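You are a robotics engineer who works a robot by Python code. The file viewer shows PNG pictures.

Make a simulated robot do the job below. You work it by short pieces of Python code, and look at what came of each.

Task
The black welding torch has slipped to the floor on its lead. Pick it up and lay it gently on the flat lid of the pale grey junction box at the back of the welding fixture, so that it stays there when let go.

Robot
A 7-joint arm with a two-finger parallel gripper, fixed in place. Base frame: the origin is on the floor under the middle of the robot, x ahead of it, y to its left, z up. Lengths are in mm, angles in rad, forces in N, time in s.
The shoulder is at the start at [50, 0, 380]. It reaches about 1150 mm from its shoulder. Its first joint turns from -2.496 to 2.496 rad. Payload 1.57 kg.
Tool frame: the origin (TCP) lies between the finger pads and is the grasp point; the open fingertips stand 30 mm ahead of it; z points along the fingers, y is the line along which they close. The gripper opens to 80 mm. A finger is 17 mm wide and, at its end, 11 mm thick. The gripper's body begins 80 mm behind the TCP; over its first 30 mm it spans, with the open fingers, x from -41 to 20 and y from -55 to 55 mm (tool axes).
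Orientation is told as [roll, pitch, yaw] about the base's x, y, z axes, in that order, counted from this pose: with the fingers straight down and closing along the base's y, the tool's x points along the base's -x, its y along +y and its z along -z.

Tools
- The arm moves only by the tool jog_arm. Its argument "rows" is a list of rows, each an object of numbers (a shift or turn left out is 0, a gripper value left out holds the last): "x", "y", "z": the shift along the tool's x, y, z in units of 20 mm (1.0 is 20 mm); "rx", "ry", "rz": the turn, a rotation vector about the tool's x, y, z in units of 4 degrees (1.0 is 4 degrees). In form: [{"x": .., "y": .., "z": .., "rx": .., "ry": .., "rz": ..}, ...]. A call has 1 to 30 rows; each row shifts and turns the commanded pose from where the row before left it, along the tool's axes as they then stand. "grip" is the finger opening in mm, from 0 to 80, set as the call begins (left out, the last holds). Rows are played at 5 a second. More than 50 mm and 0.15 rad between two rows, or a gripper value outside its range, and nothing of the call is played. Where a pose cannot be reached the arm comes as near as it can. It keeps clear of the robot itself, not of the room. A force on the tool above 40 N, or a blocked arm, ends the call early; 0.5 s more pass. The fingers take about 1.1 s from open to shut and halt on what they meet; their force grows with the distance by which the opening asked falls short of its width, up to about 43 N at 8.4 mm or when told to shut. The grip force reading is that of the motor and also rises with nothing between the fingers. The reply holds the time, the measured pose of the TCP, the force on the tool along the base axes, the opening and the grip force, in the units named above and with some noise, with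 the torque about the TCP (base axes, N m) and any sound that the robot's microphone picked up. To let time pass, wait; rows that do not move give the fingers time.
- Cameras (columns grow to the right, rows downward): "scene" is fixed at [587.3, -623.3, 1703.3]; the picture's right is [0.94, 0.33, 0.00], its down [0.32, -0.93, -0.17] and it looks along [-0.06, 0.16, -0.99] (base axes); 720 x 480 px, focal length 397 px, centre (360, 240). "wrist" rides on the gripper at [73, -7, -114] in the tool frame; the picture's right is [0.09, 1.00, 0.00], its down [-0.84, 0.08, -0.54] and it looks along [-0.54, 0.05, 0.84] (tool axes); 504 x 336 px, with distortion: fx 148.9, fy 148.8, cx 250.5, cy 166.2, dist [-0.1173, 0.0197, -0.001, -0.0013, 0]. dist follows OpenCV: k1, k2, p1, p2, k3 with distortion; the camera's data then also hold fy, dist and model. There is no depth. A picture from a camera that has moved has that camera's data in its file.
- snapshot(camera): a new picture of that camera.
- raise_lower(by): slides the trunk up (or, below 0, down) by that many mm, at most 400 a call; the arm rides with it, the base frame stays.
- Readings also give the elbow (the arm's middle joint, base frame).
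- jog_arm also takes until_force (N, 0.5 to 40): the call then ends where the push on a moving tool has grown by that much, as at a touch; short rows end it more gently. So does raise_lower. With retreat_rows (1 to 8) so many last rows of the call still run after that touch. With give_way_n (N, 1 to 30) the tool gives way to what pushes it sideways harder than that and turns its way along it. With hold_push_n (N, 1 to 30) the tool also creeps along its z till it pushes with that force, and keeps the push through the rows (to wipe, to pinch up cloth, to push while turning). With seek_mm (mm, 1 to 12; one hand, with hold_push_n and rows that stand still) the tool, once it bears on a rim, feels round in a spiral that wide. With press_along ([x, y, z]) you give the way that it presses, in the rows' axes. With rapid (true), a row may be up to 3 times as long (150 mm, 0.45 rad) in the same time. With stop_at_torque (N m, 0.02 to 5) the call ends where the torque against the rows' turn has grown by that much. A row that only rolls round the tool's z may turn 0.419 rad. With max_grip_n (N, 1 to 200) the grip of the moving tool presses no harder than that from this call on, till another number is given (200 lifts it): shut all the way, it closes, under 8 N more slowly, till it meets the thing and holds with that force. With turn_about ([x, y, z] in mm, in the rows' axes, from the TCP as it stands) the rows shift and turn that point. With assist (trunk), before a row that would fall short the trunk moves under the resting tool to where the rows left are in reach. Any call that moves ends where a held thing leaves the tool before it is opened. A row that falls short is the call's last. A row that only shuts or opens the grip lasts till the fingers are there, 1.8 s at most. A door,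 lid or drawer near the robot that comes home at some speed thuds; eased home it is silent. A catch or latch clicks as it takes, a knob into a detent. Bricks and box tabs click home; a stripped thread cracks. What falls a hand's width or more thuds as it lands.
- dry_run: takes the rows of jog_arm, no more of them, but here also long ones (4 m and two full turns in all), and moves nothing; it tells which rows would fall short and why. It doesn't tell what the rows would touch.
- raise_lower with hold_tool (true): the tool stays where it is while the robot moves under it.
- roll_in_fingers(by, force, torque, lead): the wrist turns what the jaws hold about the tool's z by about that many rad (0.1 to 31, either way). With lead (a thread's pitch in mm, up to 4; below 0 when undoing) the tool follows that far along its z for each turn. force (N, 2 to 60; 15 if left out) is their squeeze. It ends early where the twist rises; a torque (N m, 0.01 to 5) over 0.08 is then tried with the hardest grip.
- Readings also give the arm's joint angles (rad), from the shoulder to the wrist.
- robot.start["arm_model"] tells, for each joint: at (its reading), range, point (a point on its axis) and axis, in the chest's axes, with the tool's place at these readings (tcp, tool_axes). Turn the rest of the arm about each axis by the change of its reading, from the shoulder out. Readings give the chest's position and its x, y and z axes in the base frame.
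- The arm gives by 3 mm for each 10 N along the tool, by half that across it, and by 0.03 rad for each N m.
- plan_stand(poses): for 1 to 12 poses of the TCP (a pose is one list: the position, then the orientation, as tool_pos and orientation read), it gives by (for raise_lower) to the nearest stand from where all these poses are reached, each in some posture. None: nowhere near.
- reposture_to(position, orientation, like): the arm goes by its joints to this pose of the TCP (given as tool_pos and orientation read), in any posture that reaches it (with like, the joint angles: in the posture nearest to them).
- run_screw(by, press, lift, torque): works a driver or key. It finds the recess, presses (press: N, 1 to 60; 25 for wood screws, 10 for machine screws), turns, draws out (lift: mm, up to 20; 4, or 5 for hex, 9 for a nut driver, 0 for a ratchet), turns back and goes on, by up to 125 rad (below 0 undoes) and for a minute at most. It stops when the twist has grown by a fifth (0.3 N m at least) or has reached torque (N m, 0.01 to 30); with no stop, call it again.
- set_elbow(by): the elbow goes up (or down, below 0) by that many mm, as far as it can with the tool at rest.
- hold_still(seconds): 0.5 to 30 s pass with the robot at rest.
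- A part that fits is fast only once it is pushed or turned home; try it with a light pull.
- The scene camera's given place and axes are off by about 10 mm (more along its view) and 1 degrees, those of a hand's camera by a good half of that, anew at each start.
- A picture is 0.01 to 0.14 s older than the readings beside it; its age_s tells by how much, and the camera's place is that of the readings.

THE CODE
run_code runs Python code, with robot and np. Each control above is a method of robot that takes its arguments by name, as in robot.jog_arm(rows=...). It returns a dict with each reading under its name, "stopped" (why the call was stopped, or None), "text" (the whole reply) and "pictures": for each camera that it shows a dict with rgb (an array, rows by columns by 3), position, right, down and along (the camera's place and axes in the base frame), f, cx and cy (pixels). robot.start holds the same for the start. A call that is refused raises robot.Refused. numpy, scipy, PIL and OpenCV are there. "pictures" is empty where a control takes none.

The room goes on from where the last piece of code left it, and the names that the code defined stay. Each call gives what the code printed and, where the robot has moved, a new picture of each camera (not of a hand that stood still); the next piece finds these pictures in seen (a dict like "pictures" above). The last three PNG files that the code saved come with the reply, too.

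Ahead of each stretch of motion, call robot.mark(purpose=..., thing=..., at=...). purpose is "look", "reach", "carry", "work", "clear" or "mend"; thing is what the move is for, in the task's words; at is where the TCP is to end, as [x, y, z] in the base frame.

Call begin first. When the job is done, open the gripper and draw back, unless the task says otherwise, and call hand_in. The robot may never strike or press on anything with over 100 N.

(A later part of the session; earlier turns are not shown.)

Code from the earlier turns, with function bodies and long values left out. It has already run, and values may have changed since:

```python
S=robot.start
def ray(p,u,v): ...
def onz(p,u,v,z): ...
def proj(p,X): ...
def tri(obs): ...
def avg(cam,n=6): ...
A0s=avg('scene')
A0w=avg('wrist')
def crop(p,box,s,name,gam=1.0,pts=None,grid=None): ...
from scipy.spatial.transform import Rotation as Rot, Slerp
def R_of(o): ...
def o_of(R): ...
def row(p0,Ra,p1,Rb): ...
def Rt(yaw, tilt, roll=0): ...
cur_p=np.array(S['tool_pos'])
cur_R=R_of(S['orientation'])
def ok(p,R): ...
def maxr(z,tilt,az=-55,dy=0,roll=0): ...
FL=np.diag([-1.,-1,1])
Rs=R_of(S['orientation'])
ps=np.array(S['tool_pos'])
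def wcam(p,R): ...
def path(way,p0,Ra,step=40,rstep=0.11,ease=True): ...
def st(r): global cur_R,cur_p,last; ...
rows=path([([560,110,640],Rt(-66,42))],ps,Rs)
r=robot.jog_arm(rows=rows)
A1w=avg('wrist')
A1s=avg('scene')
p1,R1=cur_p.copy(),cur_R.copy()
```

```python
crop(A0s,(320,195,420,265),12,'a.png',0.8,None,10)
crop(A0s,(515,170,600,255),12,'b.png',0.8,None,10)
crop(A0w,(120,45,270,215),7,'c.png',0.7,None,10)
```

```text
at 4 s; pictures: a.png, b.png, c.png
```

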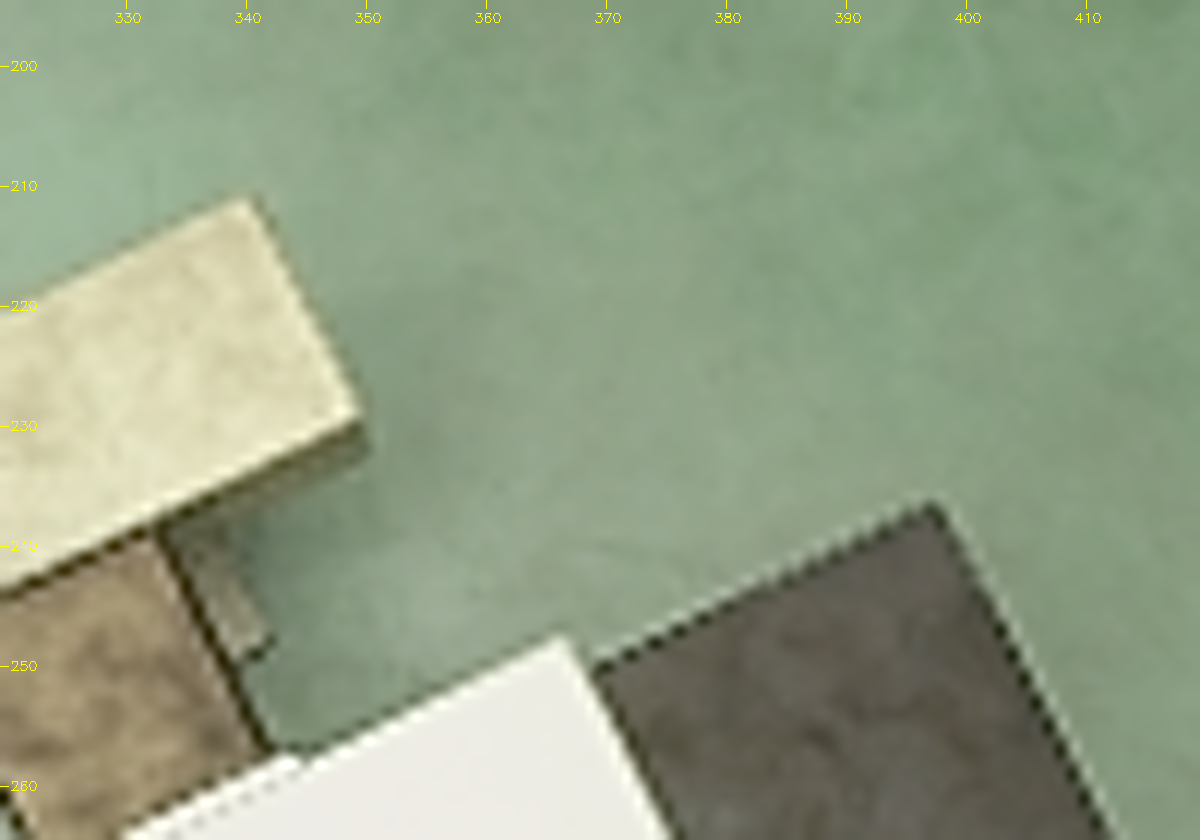

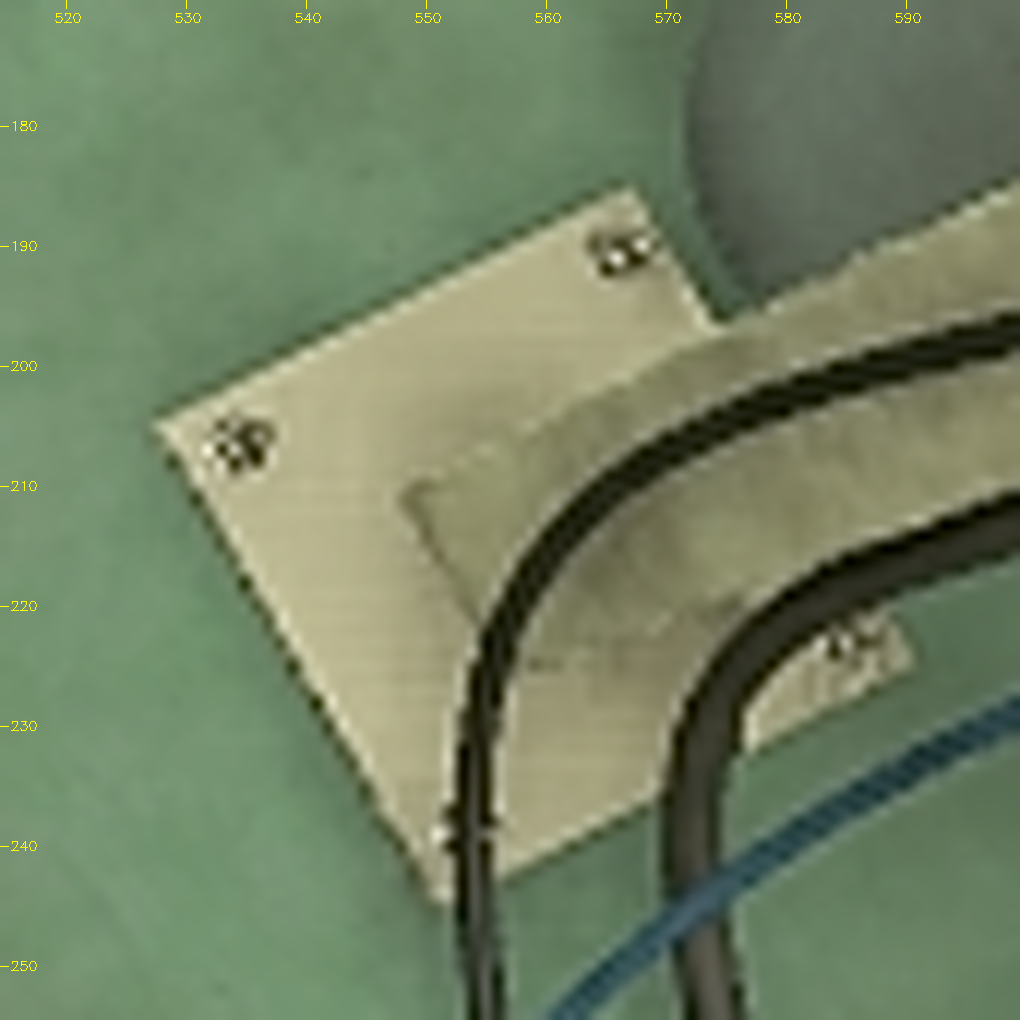

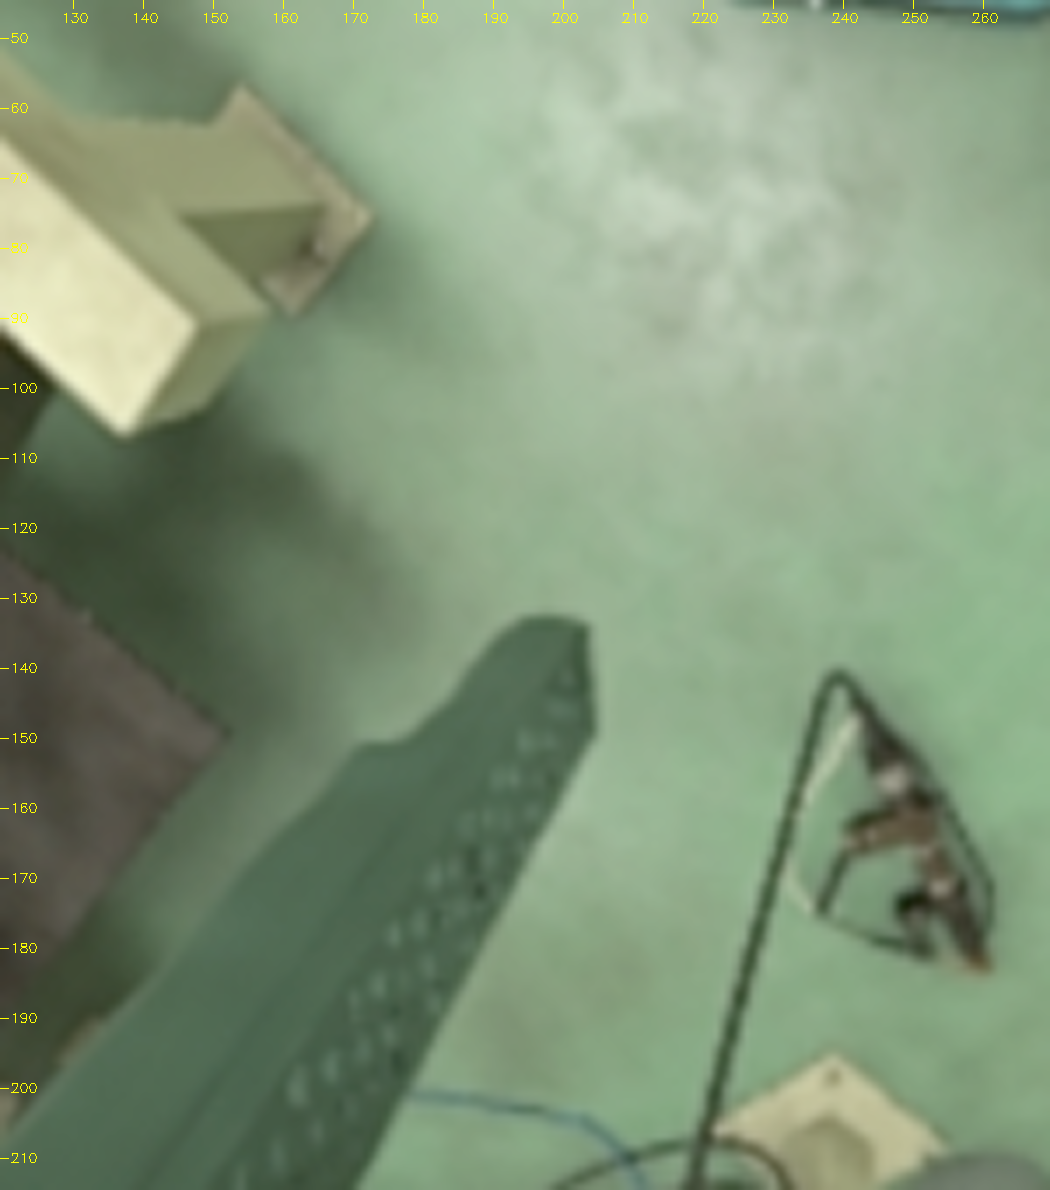

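```python
from scipy.optimize import least_squares
def corr(p,x):
    M=np.array([p['right'],p['down'],p['along']]).T
    U,_,Vt=np.linalg.svd(M); M=U@Vt
    M2=M@Rot.from_rotvec(x[3:6]).as_matrix()
    q=dict(p); q['position']=np.array(p['position'])+M@x[:3]; q['right'],q['down'],q['along']=M2.T; return q
views={'s':A0s,'w0':A0w,'w1':A1w}
OBS={
'beamA':{'s':(340,210.7),'w0':(147.8,90.3),'w1':(164,90)},
'beamB':{'s':(349.8,229),'w0':(137.3,107),'w1':(179.3,103.5)},
'dark':{'s':(397.5,236),'w0':(152.5,150),'w1':(219.5,115)},
'footA':{'w0':(154,56.7),'w1':(151.5,51.5)},
'footB':{'w0':(172.7,75.5),'w1':(170.5,43)},
'footC':{'s':(342,248),'w0':(161.5,89.5),'w1':(184.5,61.5)},
'plateA':{'s':(527.2,205),'w0':(238.7,194.7),'w1':(355.5,61.8)},
'plateB':{'s':(567,184.8),'w1':(403.5,56)},
'boltA':{'s':(534.3,206.5),'w0':(238.5,198),'w1':(360,65)},
'boltB':{'s':(566,190.3),'w1':(396.3,61)},
'lidB':{'s':(366.3,247.5),'w1':(181.8,218.3)},
'lidC':{'s':(424.7,361.3),'w1':(217,215.8)},
'strutend':{'s':(483.7,195),'w0':(236.7,175),'w1':(327,42.7)},
'knob':{'s':(465.5,182),'w0':(240.7,165),'w1':(317,26)},
'guide':{'s':(493,185.3),'w1':(342.8,35.7)},
'bolt2':{'s':(487,171.8),'w1':(346.5,22)},
}
KNOWN=[(p1+R1@np.array([0,45,30]),'s',(446,70)),(p1+R1@np.array([0,-45,30]),'s',(415.7,72.3)),
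       (ps+Rs@np.array([0,-45,30]),'s',(365,68.5)),(ps+Rs@np.array([0,45,30]),'s',(375.7,40))]
def BA(verbose=True):
    global XS,XW,PTS,V
    names=list(OBS); wn=[k for k in views if k!='s']
    X0=[tri([(views[v],*uv) for v,uv in OBS[n].items()])[0] for n in names]
    def mk(x):
        Vv={'s':corr(views['s'],x[:6])}
        for i,k in enumerate(wn): Vv[k]=corr(views[k],x[6:12]+x[12+6*i:18+6*i])
        return Vv
    n0=12+6*len(wn)
    def res(x):
        Vv=mk(x); r=[x[:3]/10,x[3:6]/0.015,x[6:9]/5,x[9:12]/0.009]
        for i in range(len(wn)): r+=[x[12+6*i:15+6*i]/0.8,x[15+6*i:18+6*i]/0.002]
        for i,n in enumerate(names):
            for v,uv in OBS[n].items(): r.append((proj(Vv[v],x[n0+3*i:n0+3+3*i])-uv)/0.5)
        for X,v,uv in KNOWN: r.append((proj(Vv[v],X)-uv)/1.0)
        return np.concatenate(r)
    so=least_squares(res,np.concatenate([np.zeros(n0),np.ravel(X0)]),loss='soft_l1',x_scale='jac')
    x=so.x; XS,XW=x[:6],x[6:12]; V=mk(x); PTS={n:x[n0+3*i:n0+3+3*i] for i,n in enumerate(names)}
    print('cost',so.cost,'scene',XS[:3],np.degrees(XS[3:]).round(2).tolist(),'wrist',XW[:3],np.degrees(XW[3:]).round(2).tolist())
    if verbose:
        for n in names: print(n,PTS[n],{v:np.linalg.norm(proj(V[v],PTS[n])-uv).round(1).item() for v,uv in OBS[n].items()})
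        print([ (proj(V[v],X)-uv).round(1).tolist() for X,v,uv in KNOWN])
BA()
zl=(PTS['lidB'][2]+PTS['lidC'][2])/2
Cc=[(219.8,319.8),(366.3,247.5),(424.7,361.3),(272,441)]
LID=np.array([onz(V['s'],u,v,zl) for u,v in Cc]);print(LID,LID.mean(0))
for n,(u,v) in dict(rear=(438,174),ring=(452,170.8),blockL=(460,169.5),blockR=(468.5,169),ring1=(470.5,168.5),ring2=(480,167.5),br2=(485,167),tip=(506,164.5),hose=(475,160),blockend=(465.5,184)).items():
    print(n,onz(V['s'],u,v,25))
```

```text
cost 6.965291501874007 scene [ 3.7  1.9 -5.1] [-0.65, -0.11, 0.42] wrist [ 2.   3.2 15.1] [-0.47, 0.58, 0.4]
beamA [ 407.2 -329.9  280.9] {'s': 0.4, 'w0': 0.3, 'w1': 0.0}
beamB [ 466.2 -383.6  285. ] {'s': 0.2, 'w0': 0.1, 'w1': 0.4}
dark [ 637.6 -355.1  300.5] {'s': 0.0, 'w0': 0.2, 'w1': 0.2}
footA [ 284.  -434.4   14.7] {'w0': 0.2, 'w1': 0.2}
footB [ 366.3 -354.     8.6] {'w0': 0.1, 'w1': 0.1}
footC [ 436.3 -426.3    8.4] {'s': 0.1, 'w0': 0.2, 'w1': 0.2}
plateA [1143.3   15.2    8.6] {'s': 0.2, 'w0': 0.3, 'w1': 0.3}
plateB [1286.3  160.6   10.4] {'s': 0.1, 'w1': 0.1}
boltA [1174.9   18.5   10.6] {'s': 0.1, 'w0': 0.2, 'w1': 0.1}
boltB [1287.3  133.6   12.6] {'s': 0.0, 'w1': 0.0}
lidB [ 559.7 -492.4  747.3] {'s': 0.0, 'w1': 0.1}
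lidC [ 774.7 -702.7  747.7] {'s': 0.0, 'w1': 0.1}
strutend [949.2  -5.   16.8] {'s': 0.1, 'w0': 0.0, 'w1': 0.1}
knob [854.6  19.8  32.7] {'s': 0.1, 'w0': 0.3, 'w1': 0.1}
guide [975.8  50.4  17.6] {'s': 0.1, 'w1': 0.1}
bolt2 [928.4  91.5  39.2] {'s': 0.2, 'w1': 0.2}
[[-0.1, 0.3], [0.2, 0.6], [0.2, -0.6], [-0.1, -0.3]]
[[ 285.5 -769.   747.5]
 [ 559.7 -492.4  747.5]
 [ 774.7 -702.8  747.5]
 [ 499.  -981.2  747.5]] [ 529.7 -736.3  747.5]
rear [730.3  19.   25. ]
ring [784.5  53.   25. ]
blockL [816.2  70.1  25. ]
blockR [851.1  84.3  25. ]
ring1 [858.8  89.4  25. ]
ring2 [897.2 107.3  25. ]
br2 [917.5 116.6  25. ]
tip [1002.2  157.5   25. ]
hose [866.6 133.6  25. ]
blockend [857.9  14.1  25. ]
at 4 s; pictures: none, as the robot has not moved
```

```python
def trace_rows(p,rng,u0,w=5):
    g=p['rgb'].astype(float).mean(2); out=[]; u=u0
    for v in rng:
        a=int(round(u))-w; seg=g[v,a:a+2*w+1]; k=np.clip(np.median(np.r_[seg[:2],seg[-2:]])*0.8-seg,0,None)
        if k.sum()>0: u=a+(k*np.arange(len(seg))).sum()/k.sum()
        out.append((u,v))
    return np.array(out)
L1=trace_rows(A1w,range(8,104,2),277)
L0=trace_rows(A0w,range(144,200,1),237.3,3)
L0=np.r_[L0,[(219,210),(216.5,225),(211,255)]]
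LEAD=[]
for u,v in np.r_[L1[::3],[(311,125),(319,158)]]:
    o,d=ray(V['w1'],u,v); best=None
    for t in np.arange(200,1200,1.):
        X=o+t*d
        q=proj(V['w0'],X)
        if q[1]<138 or q[1]>262 or X[2]<0: continue
        e=abs(q[0]-np.interp(q[1],L0[:,1],L0[:,0]))
        if best is None or e<best[0]: best=(e,X)
    if best: LEAD.append(best[1]); print(round(u,1),v,round(best[0],2),best[1],proj(V['s'],best[1]))
LEAD=np.array(LEAD)
def lidpt(s,t): # s along long side (to +x+y), t along short side (away from robot) from centre
    e1=(LID[1]-LID[0])/np.linalg.norm(LID[1]-LID[0]); e2=(LID[2]-LID[1])/np.linalg.norm(LID[2]-LID[1]); return LID.mean(0)+s*e1+t*e2
for tilt in (38,42,45,48):
    for psi in (-45,-35,-25,-15):
        o=[]
        for s in (0,50):
            tt=None
            for t in range(30,-120,-10):
                if ok(lidpt(s,t)+[0,0,32],Rt(psi,tilt)@FL) is not None: tt=t;break
            o.append(tt)
        print(tilt,psi,o)
```

```text
277.1 8.0 0.02 [693.3 -11.7  39.7] [428.5 176.7]
278.0 14.0 0.02 [695.9 -11.4  74.7] [430.5 174.2]
279.7 20.0 0.0 [703.4 -13.4  99.2] [433.  173.4]
281.5 26.0 0.03 [712.  -16.2 120.4] [435.7 173. ]
283.1 32.0 0.02 [720.3 -19.4 141.1] [438.3 172.6]
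284.8 38.0 0.01 [728.1 -22.2 162. ] [441.  172.2]
286.6 44.0 0.03 [737.  -25.  181.6] [443.8 171.9]
288.5 50.0 0.03 [745.5 -27.3 201.5] [446.8 171.5]
290.2 56.0 0.02 [753.5 -30.1 220.9] [449.6 171.1]
291.9 62.0 0.03 [762.  -33.3 238.9] [452.5 171. ]
294.0 68.0 0.03 [771.6 -35.9 256.7] [455.8 170.8]
295.7 74.0 0.03 [779.4 -38.3 275.4] [458.8 170.4]
297.4 80.0 0.01 [788.  -41.1 293.1] [461.9 170.2]
299.2 86.0 0.04 [797.4 -44.3 309.7] [465.3 170.3]
301.1 92.0 0.02 [806.8 -47.  326.8] [468.8 170.2]
302.8 98.0 0.02 [814.  -48.7 345.5] [472.  169.6]
311.0 125.0 0.04 [856.  -60.4 421.5] [489.2 169. ]
319.0 158.0 0.02 [886.5 -63.5 523.7] [508.8 162. ]
38 -45 [-50, -40]
38 -35 [-60, -50]
38 -25 [-80, -60]
38 -15 [-100, -80]
42 -45 [-30, -20]
42 -35 [-40, -30]
42 -25 [-60, -40]
42 -15 [-90, -70]
45 -45 [-20, 0]
45 -35 [-30, -10]
45 -25 [-50, -30]
45 -15 [-70, -50]
48 -45 [0, 10]
48 -35 [-10, 0]
48 -25 [-40, -20]
48 -15 [-60, -40]
at 4 s; pictures: scene, wrist
```

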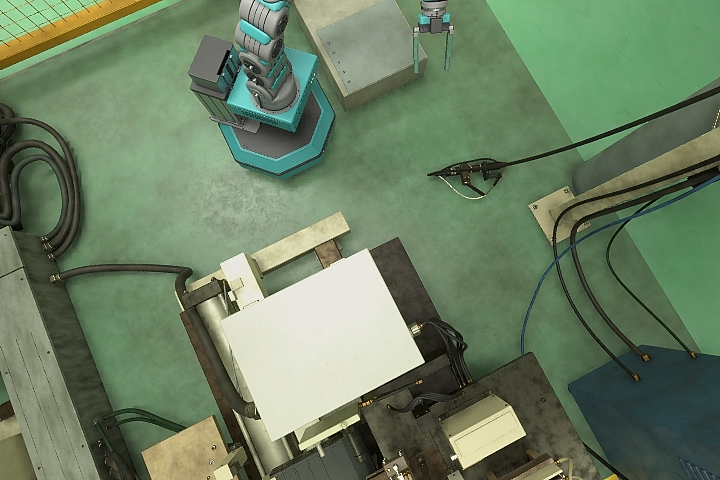

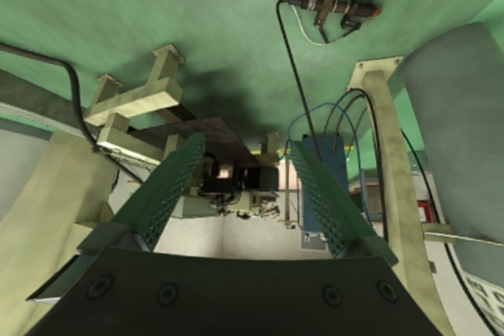

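```python
AM=S['arm_model']
def fk(q,chest=None,pts=False):
    q=np.array(q); T=np.eye(4); out=[]
    for i in range(7):
        ax=np.array(AM['axis'][i]); pt=np.array(AM['point'][i]); out.append((T@np.r_[pt,1])[:3])
        Rm=Rot.from_rotvec(ax*(q[i]-AM['at'][i])).as_matrix(); M=np.eye(4); M[:3,:3]=Rm; M[:3,3]=pt-Rm@pt; T=T@M
    c=np.array(chest if chest is not None else [0,0,465.])
    p=(T@np.r_[AM['tcp'],1])[:3]+c; R=T[:3,:3]@np.array(AM['tool_axes']).T
    return (p,R,np.array(out)+c) if pts else (p,R)
p,R,J=fk(last['joint angles'],last['chest position'],True); print(p,cur_p,np.degrees(Rot.from_matrix(R.T@cur_R).magnitude()),J,last['elbow'])
def Rg(psi,tilt,phi):
    a=np.array([np.cos(np.radians(psi)),np.sin(np.radians(psi)),0])
    return Rot.from_rotvec(-np.radians(phi)*a).as_matrix()@Rt(psi,tilt)@FL
RG=Rg(27,45,10); print(RG)
g=np.array([878,97,30.])
for way in ([([800,140,240],RG)],[([800,140,240],RG),([850,108,90],RG),(g,RG)]):
    rows=path(way,cur_p,cur_R); print(len(rows),robot.dry_run(rows=rows)['text'])
for psi in (-45,-38,-30,-22):
    o=[]
    for s in (0,50):
        for t in range(30,-120,-10):
            if ok(lidpt(s,t)+[0,0,30],Rg(psi,45,10)) is not None: o.append(t);break
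    print(psi,o)
```

```text
[547.1  45.9 624.3] [560.1 108.8 639. ] 0.2631075966261001 [[ 50.6   0.2 377.2]
 [ 46.8   0.5 606.1]
 [ 72.6   1.1 747.6]
 [253.3 176.9 840.7]
 [321.2 199.3 849.3]
 [489.4 177.2 784.5]
 [505.6 140.5 739.8]] [251.7, 229.1, 848.9]
[[ 0.6  0.4  0.7]
 [ 0.4 -0.9  0.2]
 [ 0.7  0.2 -0.7]]
20 every row is in reach
26 every row is in reach
-45 [-10, 0]
-38 [-10, 0]
-30 [-20, 0]
-22 [-30, -10]
at 4 s; pictures: scene, wrist
```

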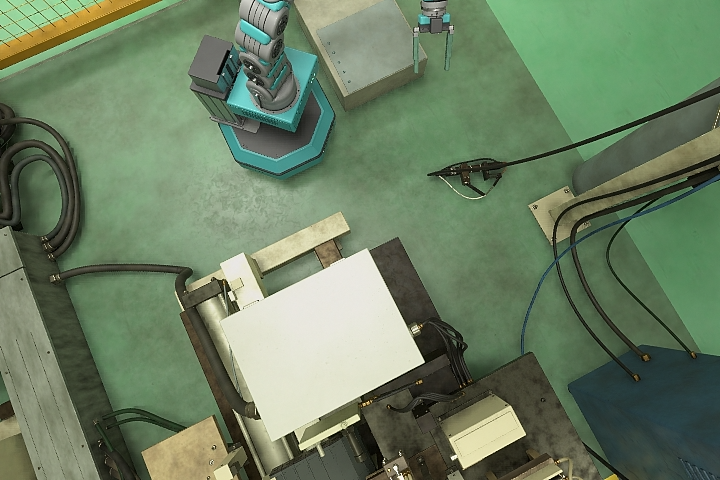

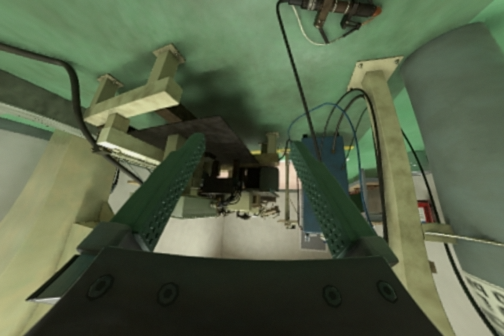

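```python
def longrows(way,p0,Ra):
    rows=[]
    for p,R in way: rows.append(row(p0,Ra,p,R)); p0,Ra=np.array(p,float),R
    return rows
dz=np.array([0,0,105.])
for tilt in (45,47):
  for psi in (-42,-36,-30):
    RG=Rg(27,tilt,10); RL=Rg(psi,tilt,10); tgt=lidpt(30,-20)+[0,0,30]
    way=[([800,140,240],RG),(g,RG),([800,80,300],RG),([700,-50,600],Rg(15,tilt,10)),([640,-300,740],Rg(-5,tilt,10)),(lidpt(30,-110)+[0,0,85]-dz,RL),(lidpt(30,-40)+[0,0,50]-dz,RL),(tgt-dz,RL)]
    print(tilt,psi,robot.dry_run(rows=longrows(way,cur_p,cur_R))['text'])
```

```text
45 -42 every row is in reach
45 -36 every row is in reach
45 -30 every row is in reach
47 -42 would fall short: row 2, 3 (row 2: joint 7 at its end (1 is at the shoulder); short by 181.0 mm and 0.0 rad; another posture of the arm reaches the last pose; with assist the robot looks for a place from which the rows are in reach)
47 -36 would fall short: row 2, 3 (row 2: joint 7 at its end (1 is at the shoulder); short by 181.0 mm and 0.0 rad; another posture of the arm reaches the last pose; with assist the robot looks for a place from which the rows are in reach)
47 -30 would fall short: row 2, 3 (row 2: joint 7 at its end (1 is at the shoulder); short by 181.0 mm and 0.0 rad; another posture of the arm reaches the last pose; with assist the robot looks for a place from which the rows are in reach)
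at 4 s; pictures: scene, wrist
```

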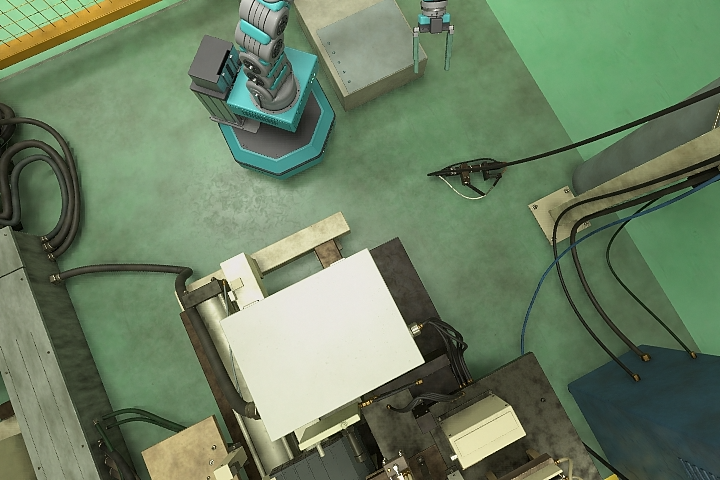

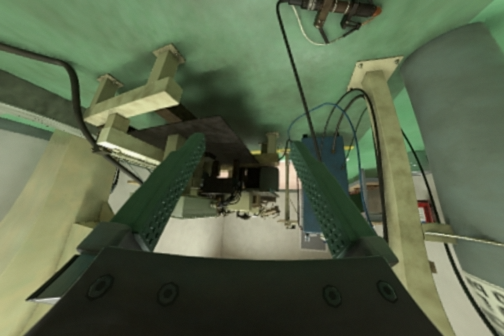

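```python
def margin(rows):
    lo,hi=0,100
    if 'every' not in robot.dry_run(rows=rows)['text']: return None
    while hi-lo>4:
        m=(lo+hi)/2
        if 'every' in robot.dry_run(rows=rows+[dict(rz=m/4)])['text']: lo=m
        else: hi=m
    return lo
for phi in (5,10,15):
    o=[]
    for tilt in (38,41,43,45,47,50):
        RG=Rg(27,tilt,phi)
        o.append(margin(longrows([([800,140,240],RG),([850,108,90],RG),(g,RG)],cur_p,cur_R)))
    print(phi,o)
```

```text
5 [68.75, 90.625, 96.875, 96.875, 96.875, 96.875]
10 [75.0, 96.875, 96.875, 96.875, None, None]
15 [84.375, 96.875, 96.875, 96.875, 96.875, 62.5]
at 4 s; pictures: scene, wrist
```

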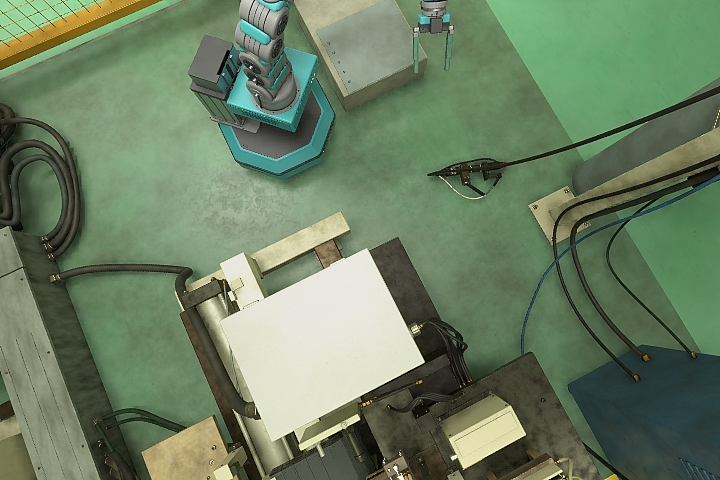

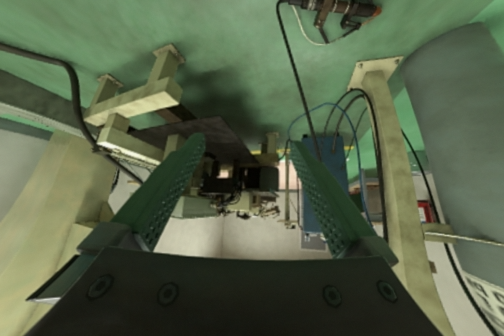

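```python
def fk2(q,cz=465.):
    R=Rot.from_rotvec([0,0,-q[0]]).as_matrix(); p=np.array([50,0,cz-0.5]); P=[p.copy()]
    def adv(d):
        nonlocal p; p=p+R@np.array([0,0,d]); P.append(p.copy())
    def rot(ax,a):
        nonlocal R; c,s=np.cos(a),np.sin(a)
        R=R@{'x':np.array([[1,0,0],[0,c,-s],[0,s,c]]),'y':np.array([[c,0,s],[0,1,0],[-s,0,c]]),'z':np.array([[c,-s,0],[s,c,0],[0,0,1]])}[ax]
    for i in range(3): rot('y',q[1]); adv(72)
    for i in range(2): rot('x',q[2]); adv(72)
    for i in range(4): rot('y',q[3]); adv(72)
    rot('z',q[4]); adv(63)
    for i in range(2): rot('y',q[5]); adv(72)
    rot('y',q[5]); adv(60); rot('z',q[6]); adv(155)
    return p,R,np.array(P)
for rr in (S,last):
    p,R,P=fk2(rr['joint angles'],rr['chest position'][2]); print(p,rr['tool_pos'],np.degrees(Rot.from_matrix(R.T@R_of(rr['orientation'])).magnitude()),P[8],rr['elbow'])
RNG=np.array(AM['range'])
def ik(p,R,q0,cz=465.,w=3.):
    def f(q):
        a,B,_=fk2(q,cz); return np.r_[a-p,300*Rot.from_matrix(B.T@R).as_rotvec(),w*(q-q0)*np.array([1,3,2,4,1,3,1])]
    q0=np.clip(q0,RNG[:,0]+1e-4,RNG[:,1]-1e-4)
    so=least_squares(f,q0,bounds=(RNG[:,0],RNG[:,1])); return so.x,np.linalg.norm(so.fun[:6])
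def follow(rows,p,R,q,cz=465.,show=1):
    out=[]
    for i,r in enumerate(rows):
        p=p+R@np.array([r.get(k,0) for k in 'xyz'])*20; R=R@Rot.from_rotvec(np.radians(4)*np.array([r.get('r'+k,0) for k in 'xyz'])).as_matrix()
        q,e=ik(p,R,np.array(q),cz); P=fk2(q,cz)[2]
        PP=np.concatenate([np.linspace(P[j],P[j+1],6) for j in range(8,len(P)-1)])
        LL=np.concatenate([np.linspace(LEAD[j],LEAD[j+1],5) for j in range(len(LEAD)-1)])
        dl=np.min(np.linalg.norm(PP[:,None]-LL[None],axis=2))
        if i%show==0 or i==len(rows)-1: print(i,p.round(),np.round(q,2).tolist(),'err',round(e,1),'lead',round(dl))
    return q,P
RG=Rg(27,45,10)
rows=path([([800,140,240],RG),([850,108,90],RG),(g,RG)],cur_p,cur_R)
for cz in (465,385):
    q,P=follow(rows,cur_p,cur_R,last['joint angles'],cz,3); print(P[5:])
```

```text
[396.1  28.  737.9] [396.1, 29.0, 737.2] 0.11318076472060509 [156.3  34.2 993. ] [156.0, 36.3, 992.8]
[558.1 107.6 638.3] [560.1, 108.8, 639.0] 0.2634749576772864 [252.7 227.5 844.7] [251.7, 229.1, 848.9]
0 [565. 111. 635.] [0.19, 0.07, -0.52, 0.24, 0.32, 0.53, 1.45] err 0.0 lead 382
3 [603. 122. 599.] [0.25, 0.1, -0.5, 0.23, 0.39, 0.51, 1.69] err 0.0 lead 347
6 [644. 131. 546.] [0.29, 0.13, -0.5, 0.24, 0.53, 0.44, 1.88] err 0.0 lead 307
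9 [683. 136. 482.] [0.33, 0.15, -0.52, 0.28, 0.72, 0.35, 2.01] err 0.0 lead 263
12 [722. 139. 409.] [0.35, 0.19, -0.54, 0.31, 0.98, 0.24, 2.03] err 0.0 lead 218
15 [760. 140. 329.] [0.41, 0.25, -0.58, 0.32, 1.43, 0.14, 1.86] err 0.0 lead 187
18 [798. 140. 245.] [0.56, 0.35, -0.63, 0.28, 2.32, 0.06, 1.15] err 0.3 lead 167
21 [833. 120. 141.] [0.12, 0.46, -0.19, 0.31, 2.86, 0.1, 0.04] err 0.1 lead 124
24 [872.  99.  42.] [0.23, 0.59, -0.19, 0.17, 2.61, 0.03, 0.13] err 0.1 lead 80
25 [878.  97.  30.] [0.21, 0.61, -0.18, 0.15, 2.29, 0.03, 0.42] err 0.6 lead 76
[[363.1 -28.8 492.3]
 [428.6 -17.7 464.6]
 [489.4  -6.5 427.6]
 [544.1   4.8 382.2]
 [591.5  15.8 329.2]
 [633.   25.5 282.8]
 [681.2  37.9 230.7]
 [730.   51.7 179.6]
 [771.2  64.4 137.9]
 [877.7  97.   30.1]]
0 [565. 111. 635.] [0.21, 0.09, -0.44, 0.17, 0.16, 0.61, 1.42] err 0.1 lead 382
3 [603. 122. 599.] [0.24, 0.12, -0.41, 0.16, 0.23, 0.59, 1.68] err 0.0 lead 347
6 [644. 131. 546.] [0.28, 0.14, -0.42, 0.19, 0.38, 0.51, 1.91] err 0.0 lead 307
9 [683. 136. 482.] [0.32, 0.14, -0.44, 0.24, 0.57, 0.41, 2.05] err 0.0 lead 263
12 [722. 139. 409.] [0.33, 0.16, -0.47, 0.29, 0.83, 0.29, 2.1] err 0.0 lead 218
15 [760. 140. 329.] [0.31, 0.21, -0.48, 0.34, 1.22, 0.17, 1.96] err 0.0 lead 187
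18 [798. 140. 245.] [0.52, 0.27, -0.62, 0.3, 1.97, 0.11, 1.61] err 0.1 lead 167
21 [833. 120. 141.] [0.61, 0.42, -0.56, 0.24, 1.85, 0.02, 1.39] err 0.0 lead 124
24 [872.  99.  42.] [0.46, 0.54, -0.37, 0.18, 1.66, -0.0, 1.2] err 0.0 lead 80
25 [878.  97.  30.] [0.41, 0.55, -0.33, 0.18, 1.64, 0.0, 1.18] err 0.0 lead 75
[[350.6 -57.7 461.2]
 [418.2 -40.1 443.8]
 [481.7 -22.9 414.5]
 [539.   -6.6 374.1]
 [588.4   8.3 323.9]
 [631.7  21.4 280. ]
 [681.1  36.4 229.9]
 [730.5  51.5 179.7]
 [771.7  64.2 137.9]
 [878.   97.   30. ]]
at 4 s; pictures: none, as the robot has not moved
```

```python
RG=Rg(27,44,10)
tgt=np.array([825,128,190.])
rows=path([(tgt,RG)],cur_p,cur_R)
print(len(rows),robot.dry_run(rows=rows)['text'])
full=rows+path([([865,104,70],RG),(g,RG)],tgt,RG)
d=robot.dry_run(rows=full)['text']; print(len(full),d)
if 'every' in d:
    robot.mark(purpose='reach',thing='black welding torch',at=tgt.tolist())
    r=robot.jog_arm(rows=rows,grip=56); st(r)
    A2w=avg('wrist');A2s=avg('scene')
    crop(A2w,(0,0,504,336),3,'a.png',0.7,None,20)
    crop(A2s,(380,90,560,230),8,'b.png',0.7,None,10)
```

```text
20 every row is in reach
27 every row is in reach
time: 9.4
tool_pos: [824.2, 128.9, 193.5]
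orientation: [0.238, 0.751, -2.505]
contact_force: [-0.5, -0.4, -0.2]
moment: [0.01, 0.0, -0.02]
gripper_width: 55.9
gripper_force: 0.0
joint angles: [-0.894, 0.442, 0.597, 0.22, 1.026, 0.086, 1.297]
elbow: [478.8, 76.4, 539.9]
joints allow a turn about the tool's z of: [2.967, -4.363]
trunk travel left (down, up): [-100.0, 110.0]
chest position: [0.8, 1.0, 464.0]
chest axes: [[1.0, 0.0, -0.0027], [0.0, 1.0, -0.0018], [0.0027, 0.0018, 1.0]]
at 9 s; pictures: scene, wrist, a.png, b.png
```

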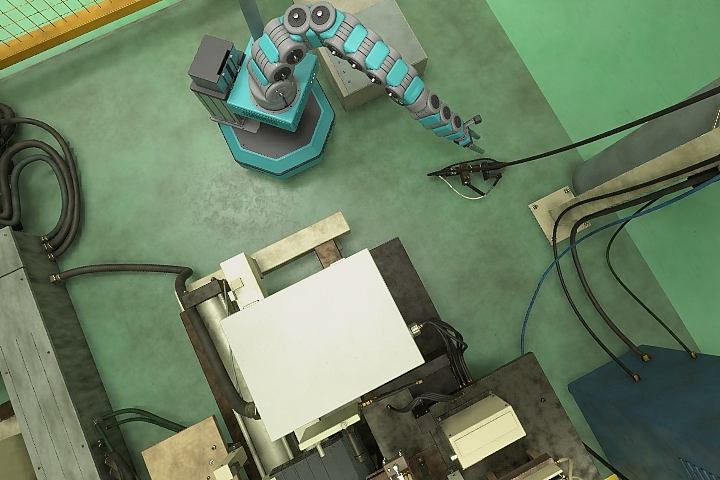

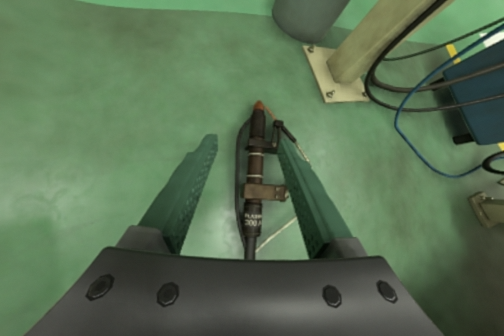

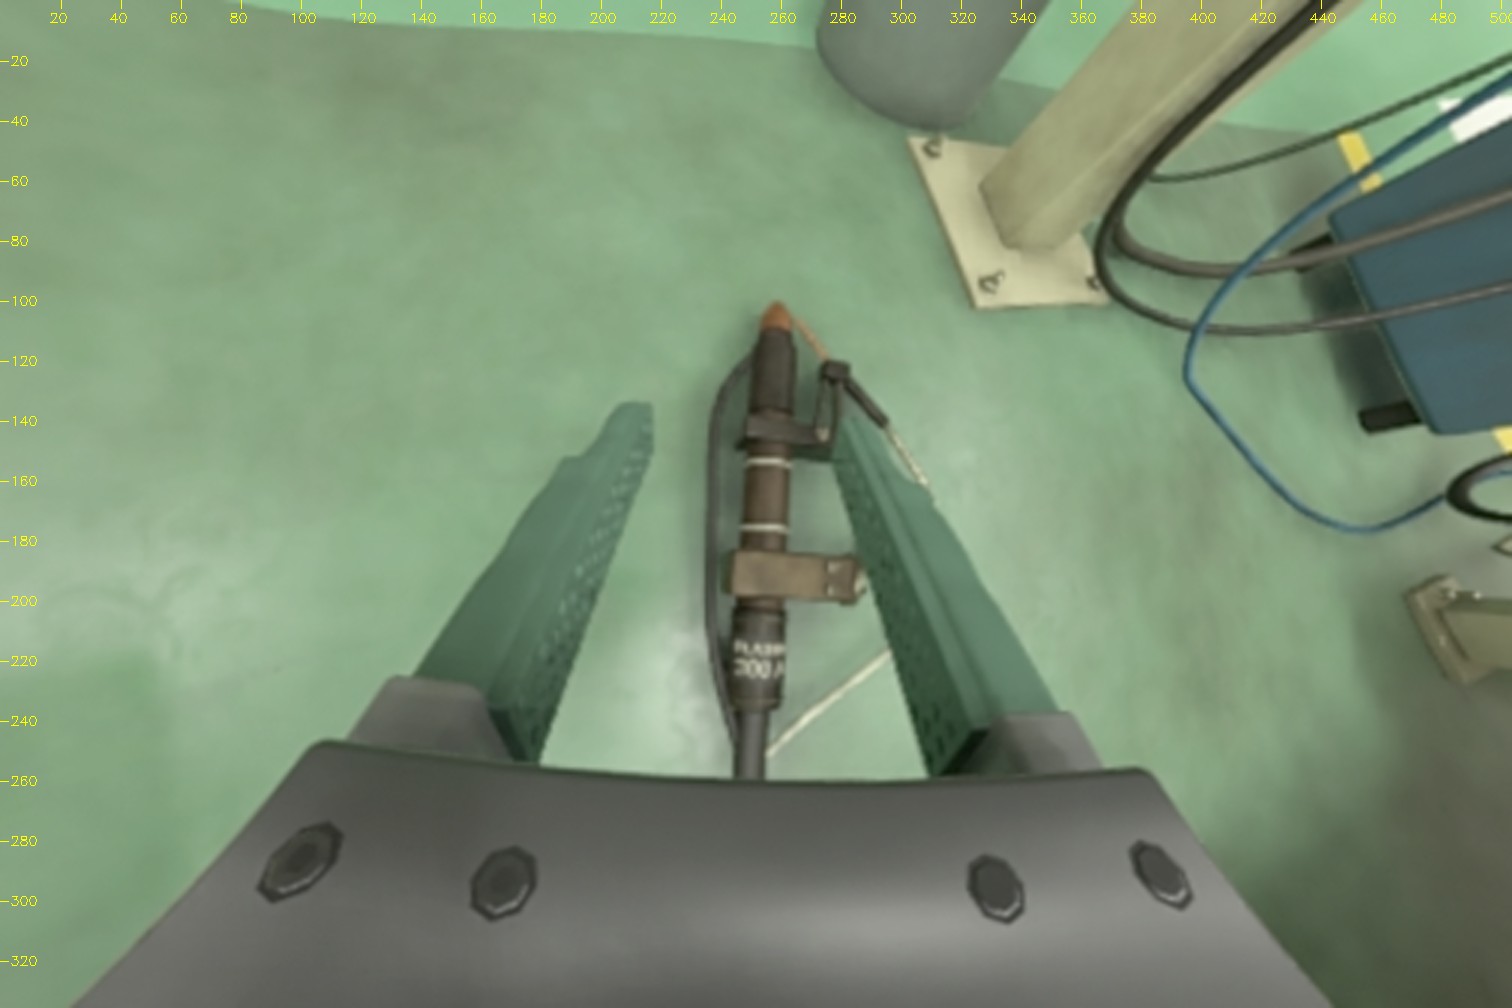

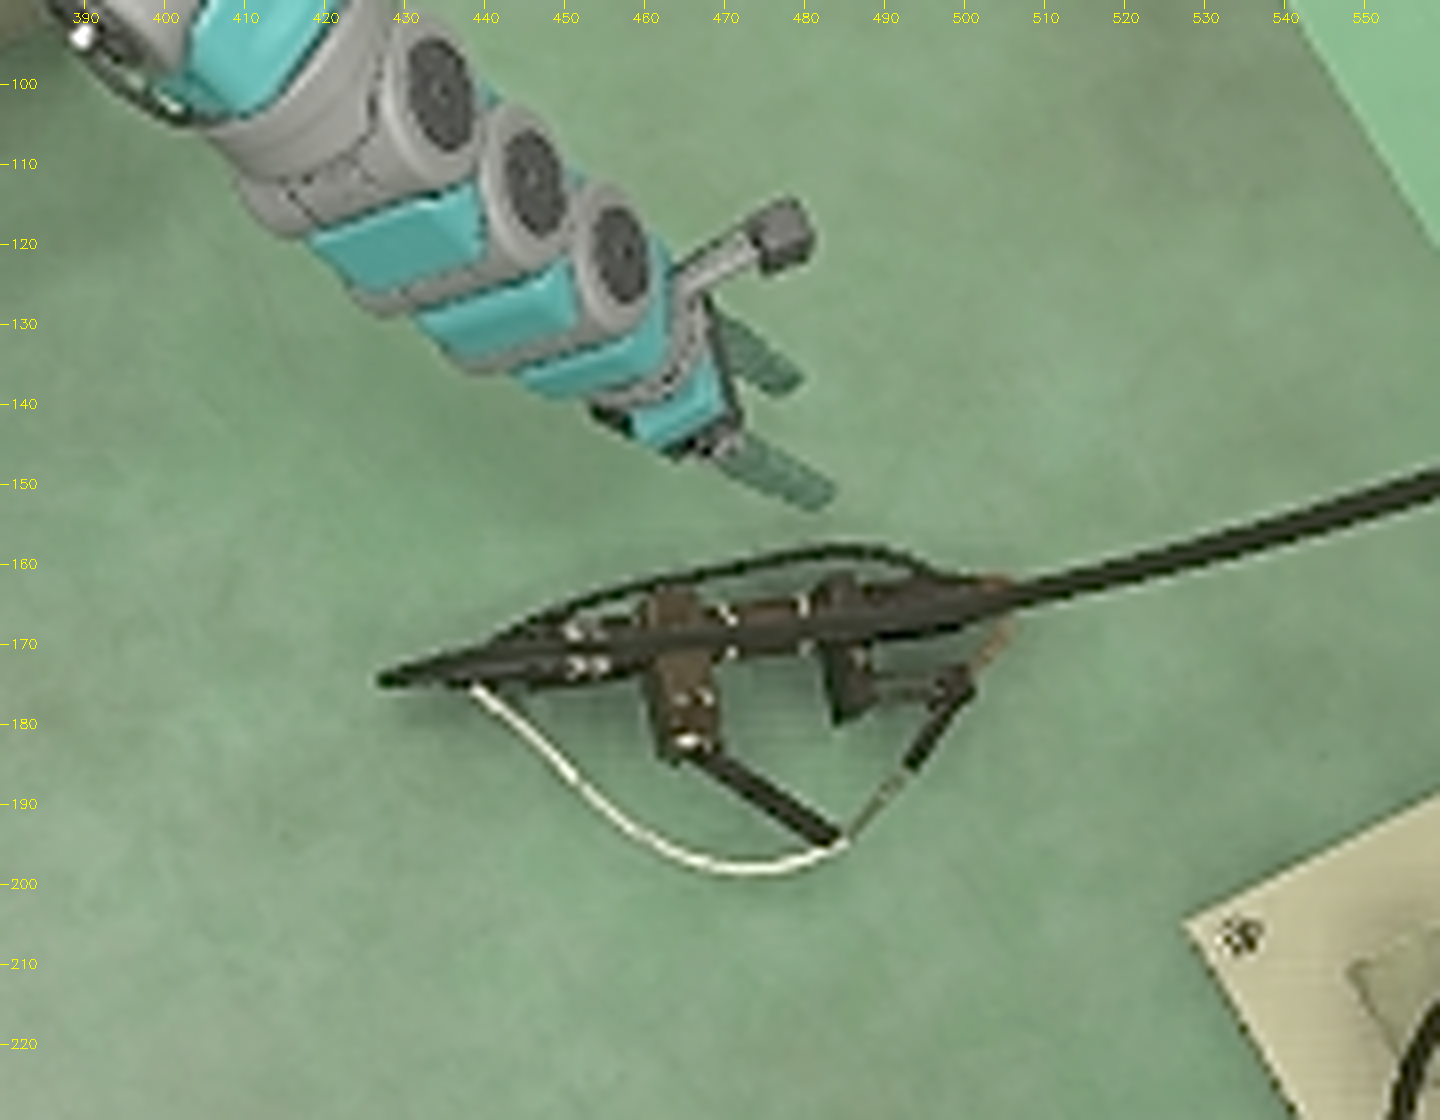

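```python
p2,R2=cur_p.copy(),cur_R.copy()
crop(A2w,(220,95,320,195),12,'a.png',0.7,None,5)
crop(A2w,(220,170,320,265),12,'b.png',0.7,None,5)
crop(A2w,(290,30,390,115),12,'c.png',0.7,None,5)
```

```text
at 9 s; pictures: a.png, b.png, c.png
```

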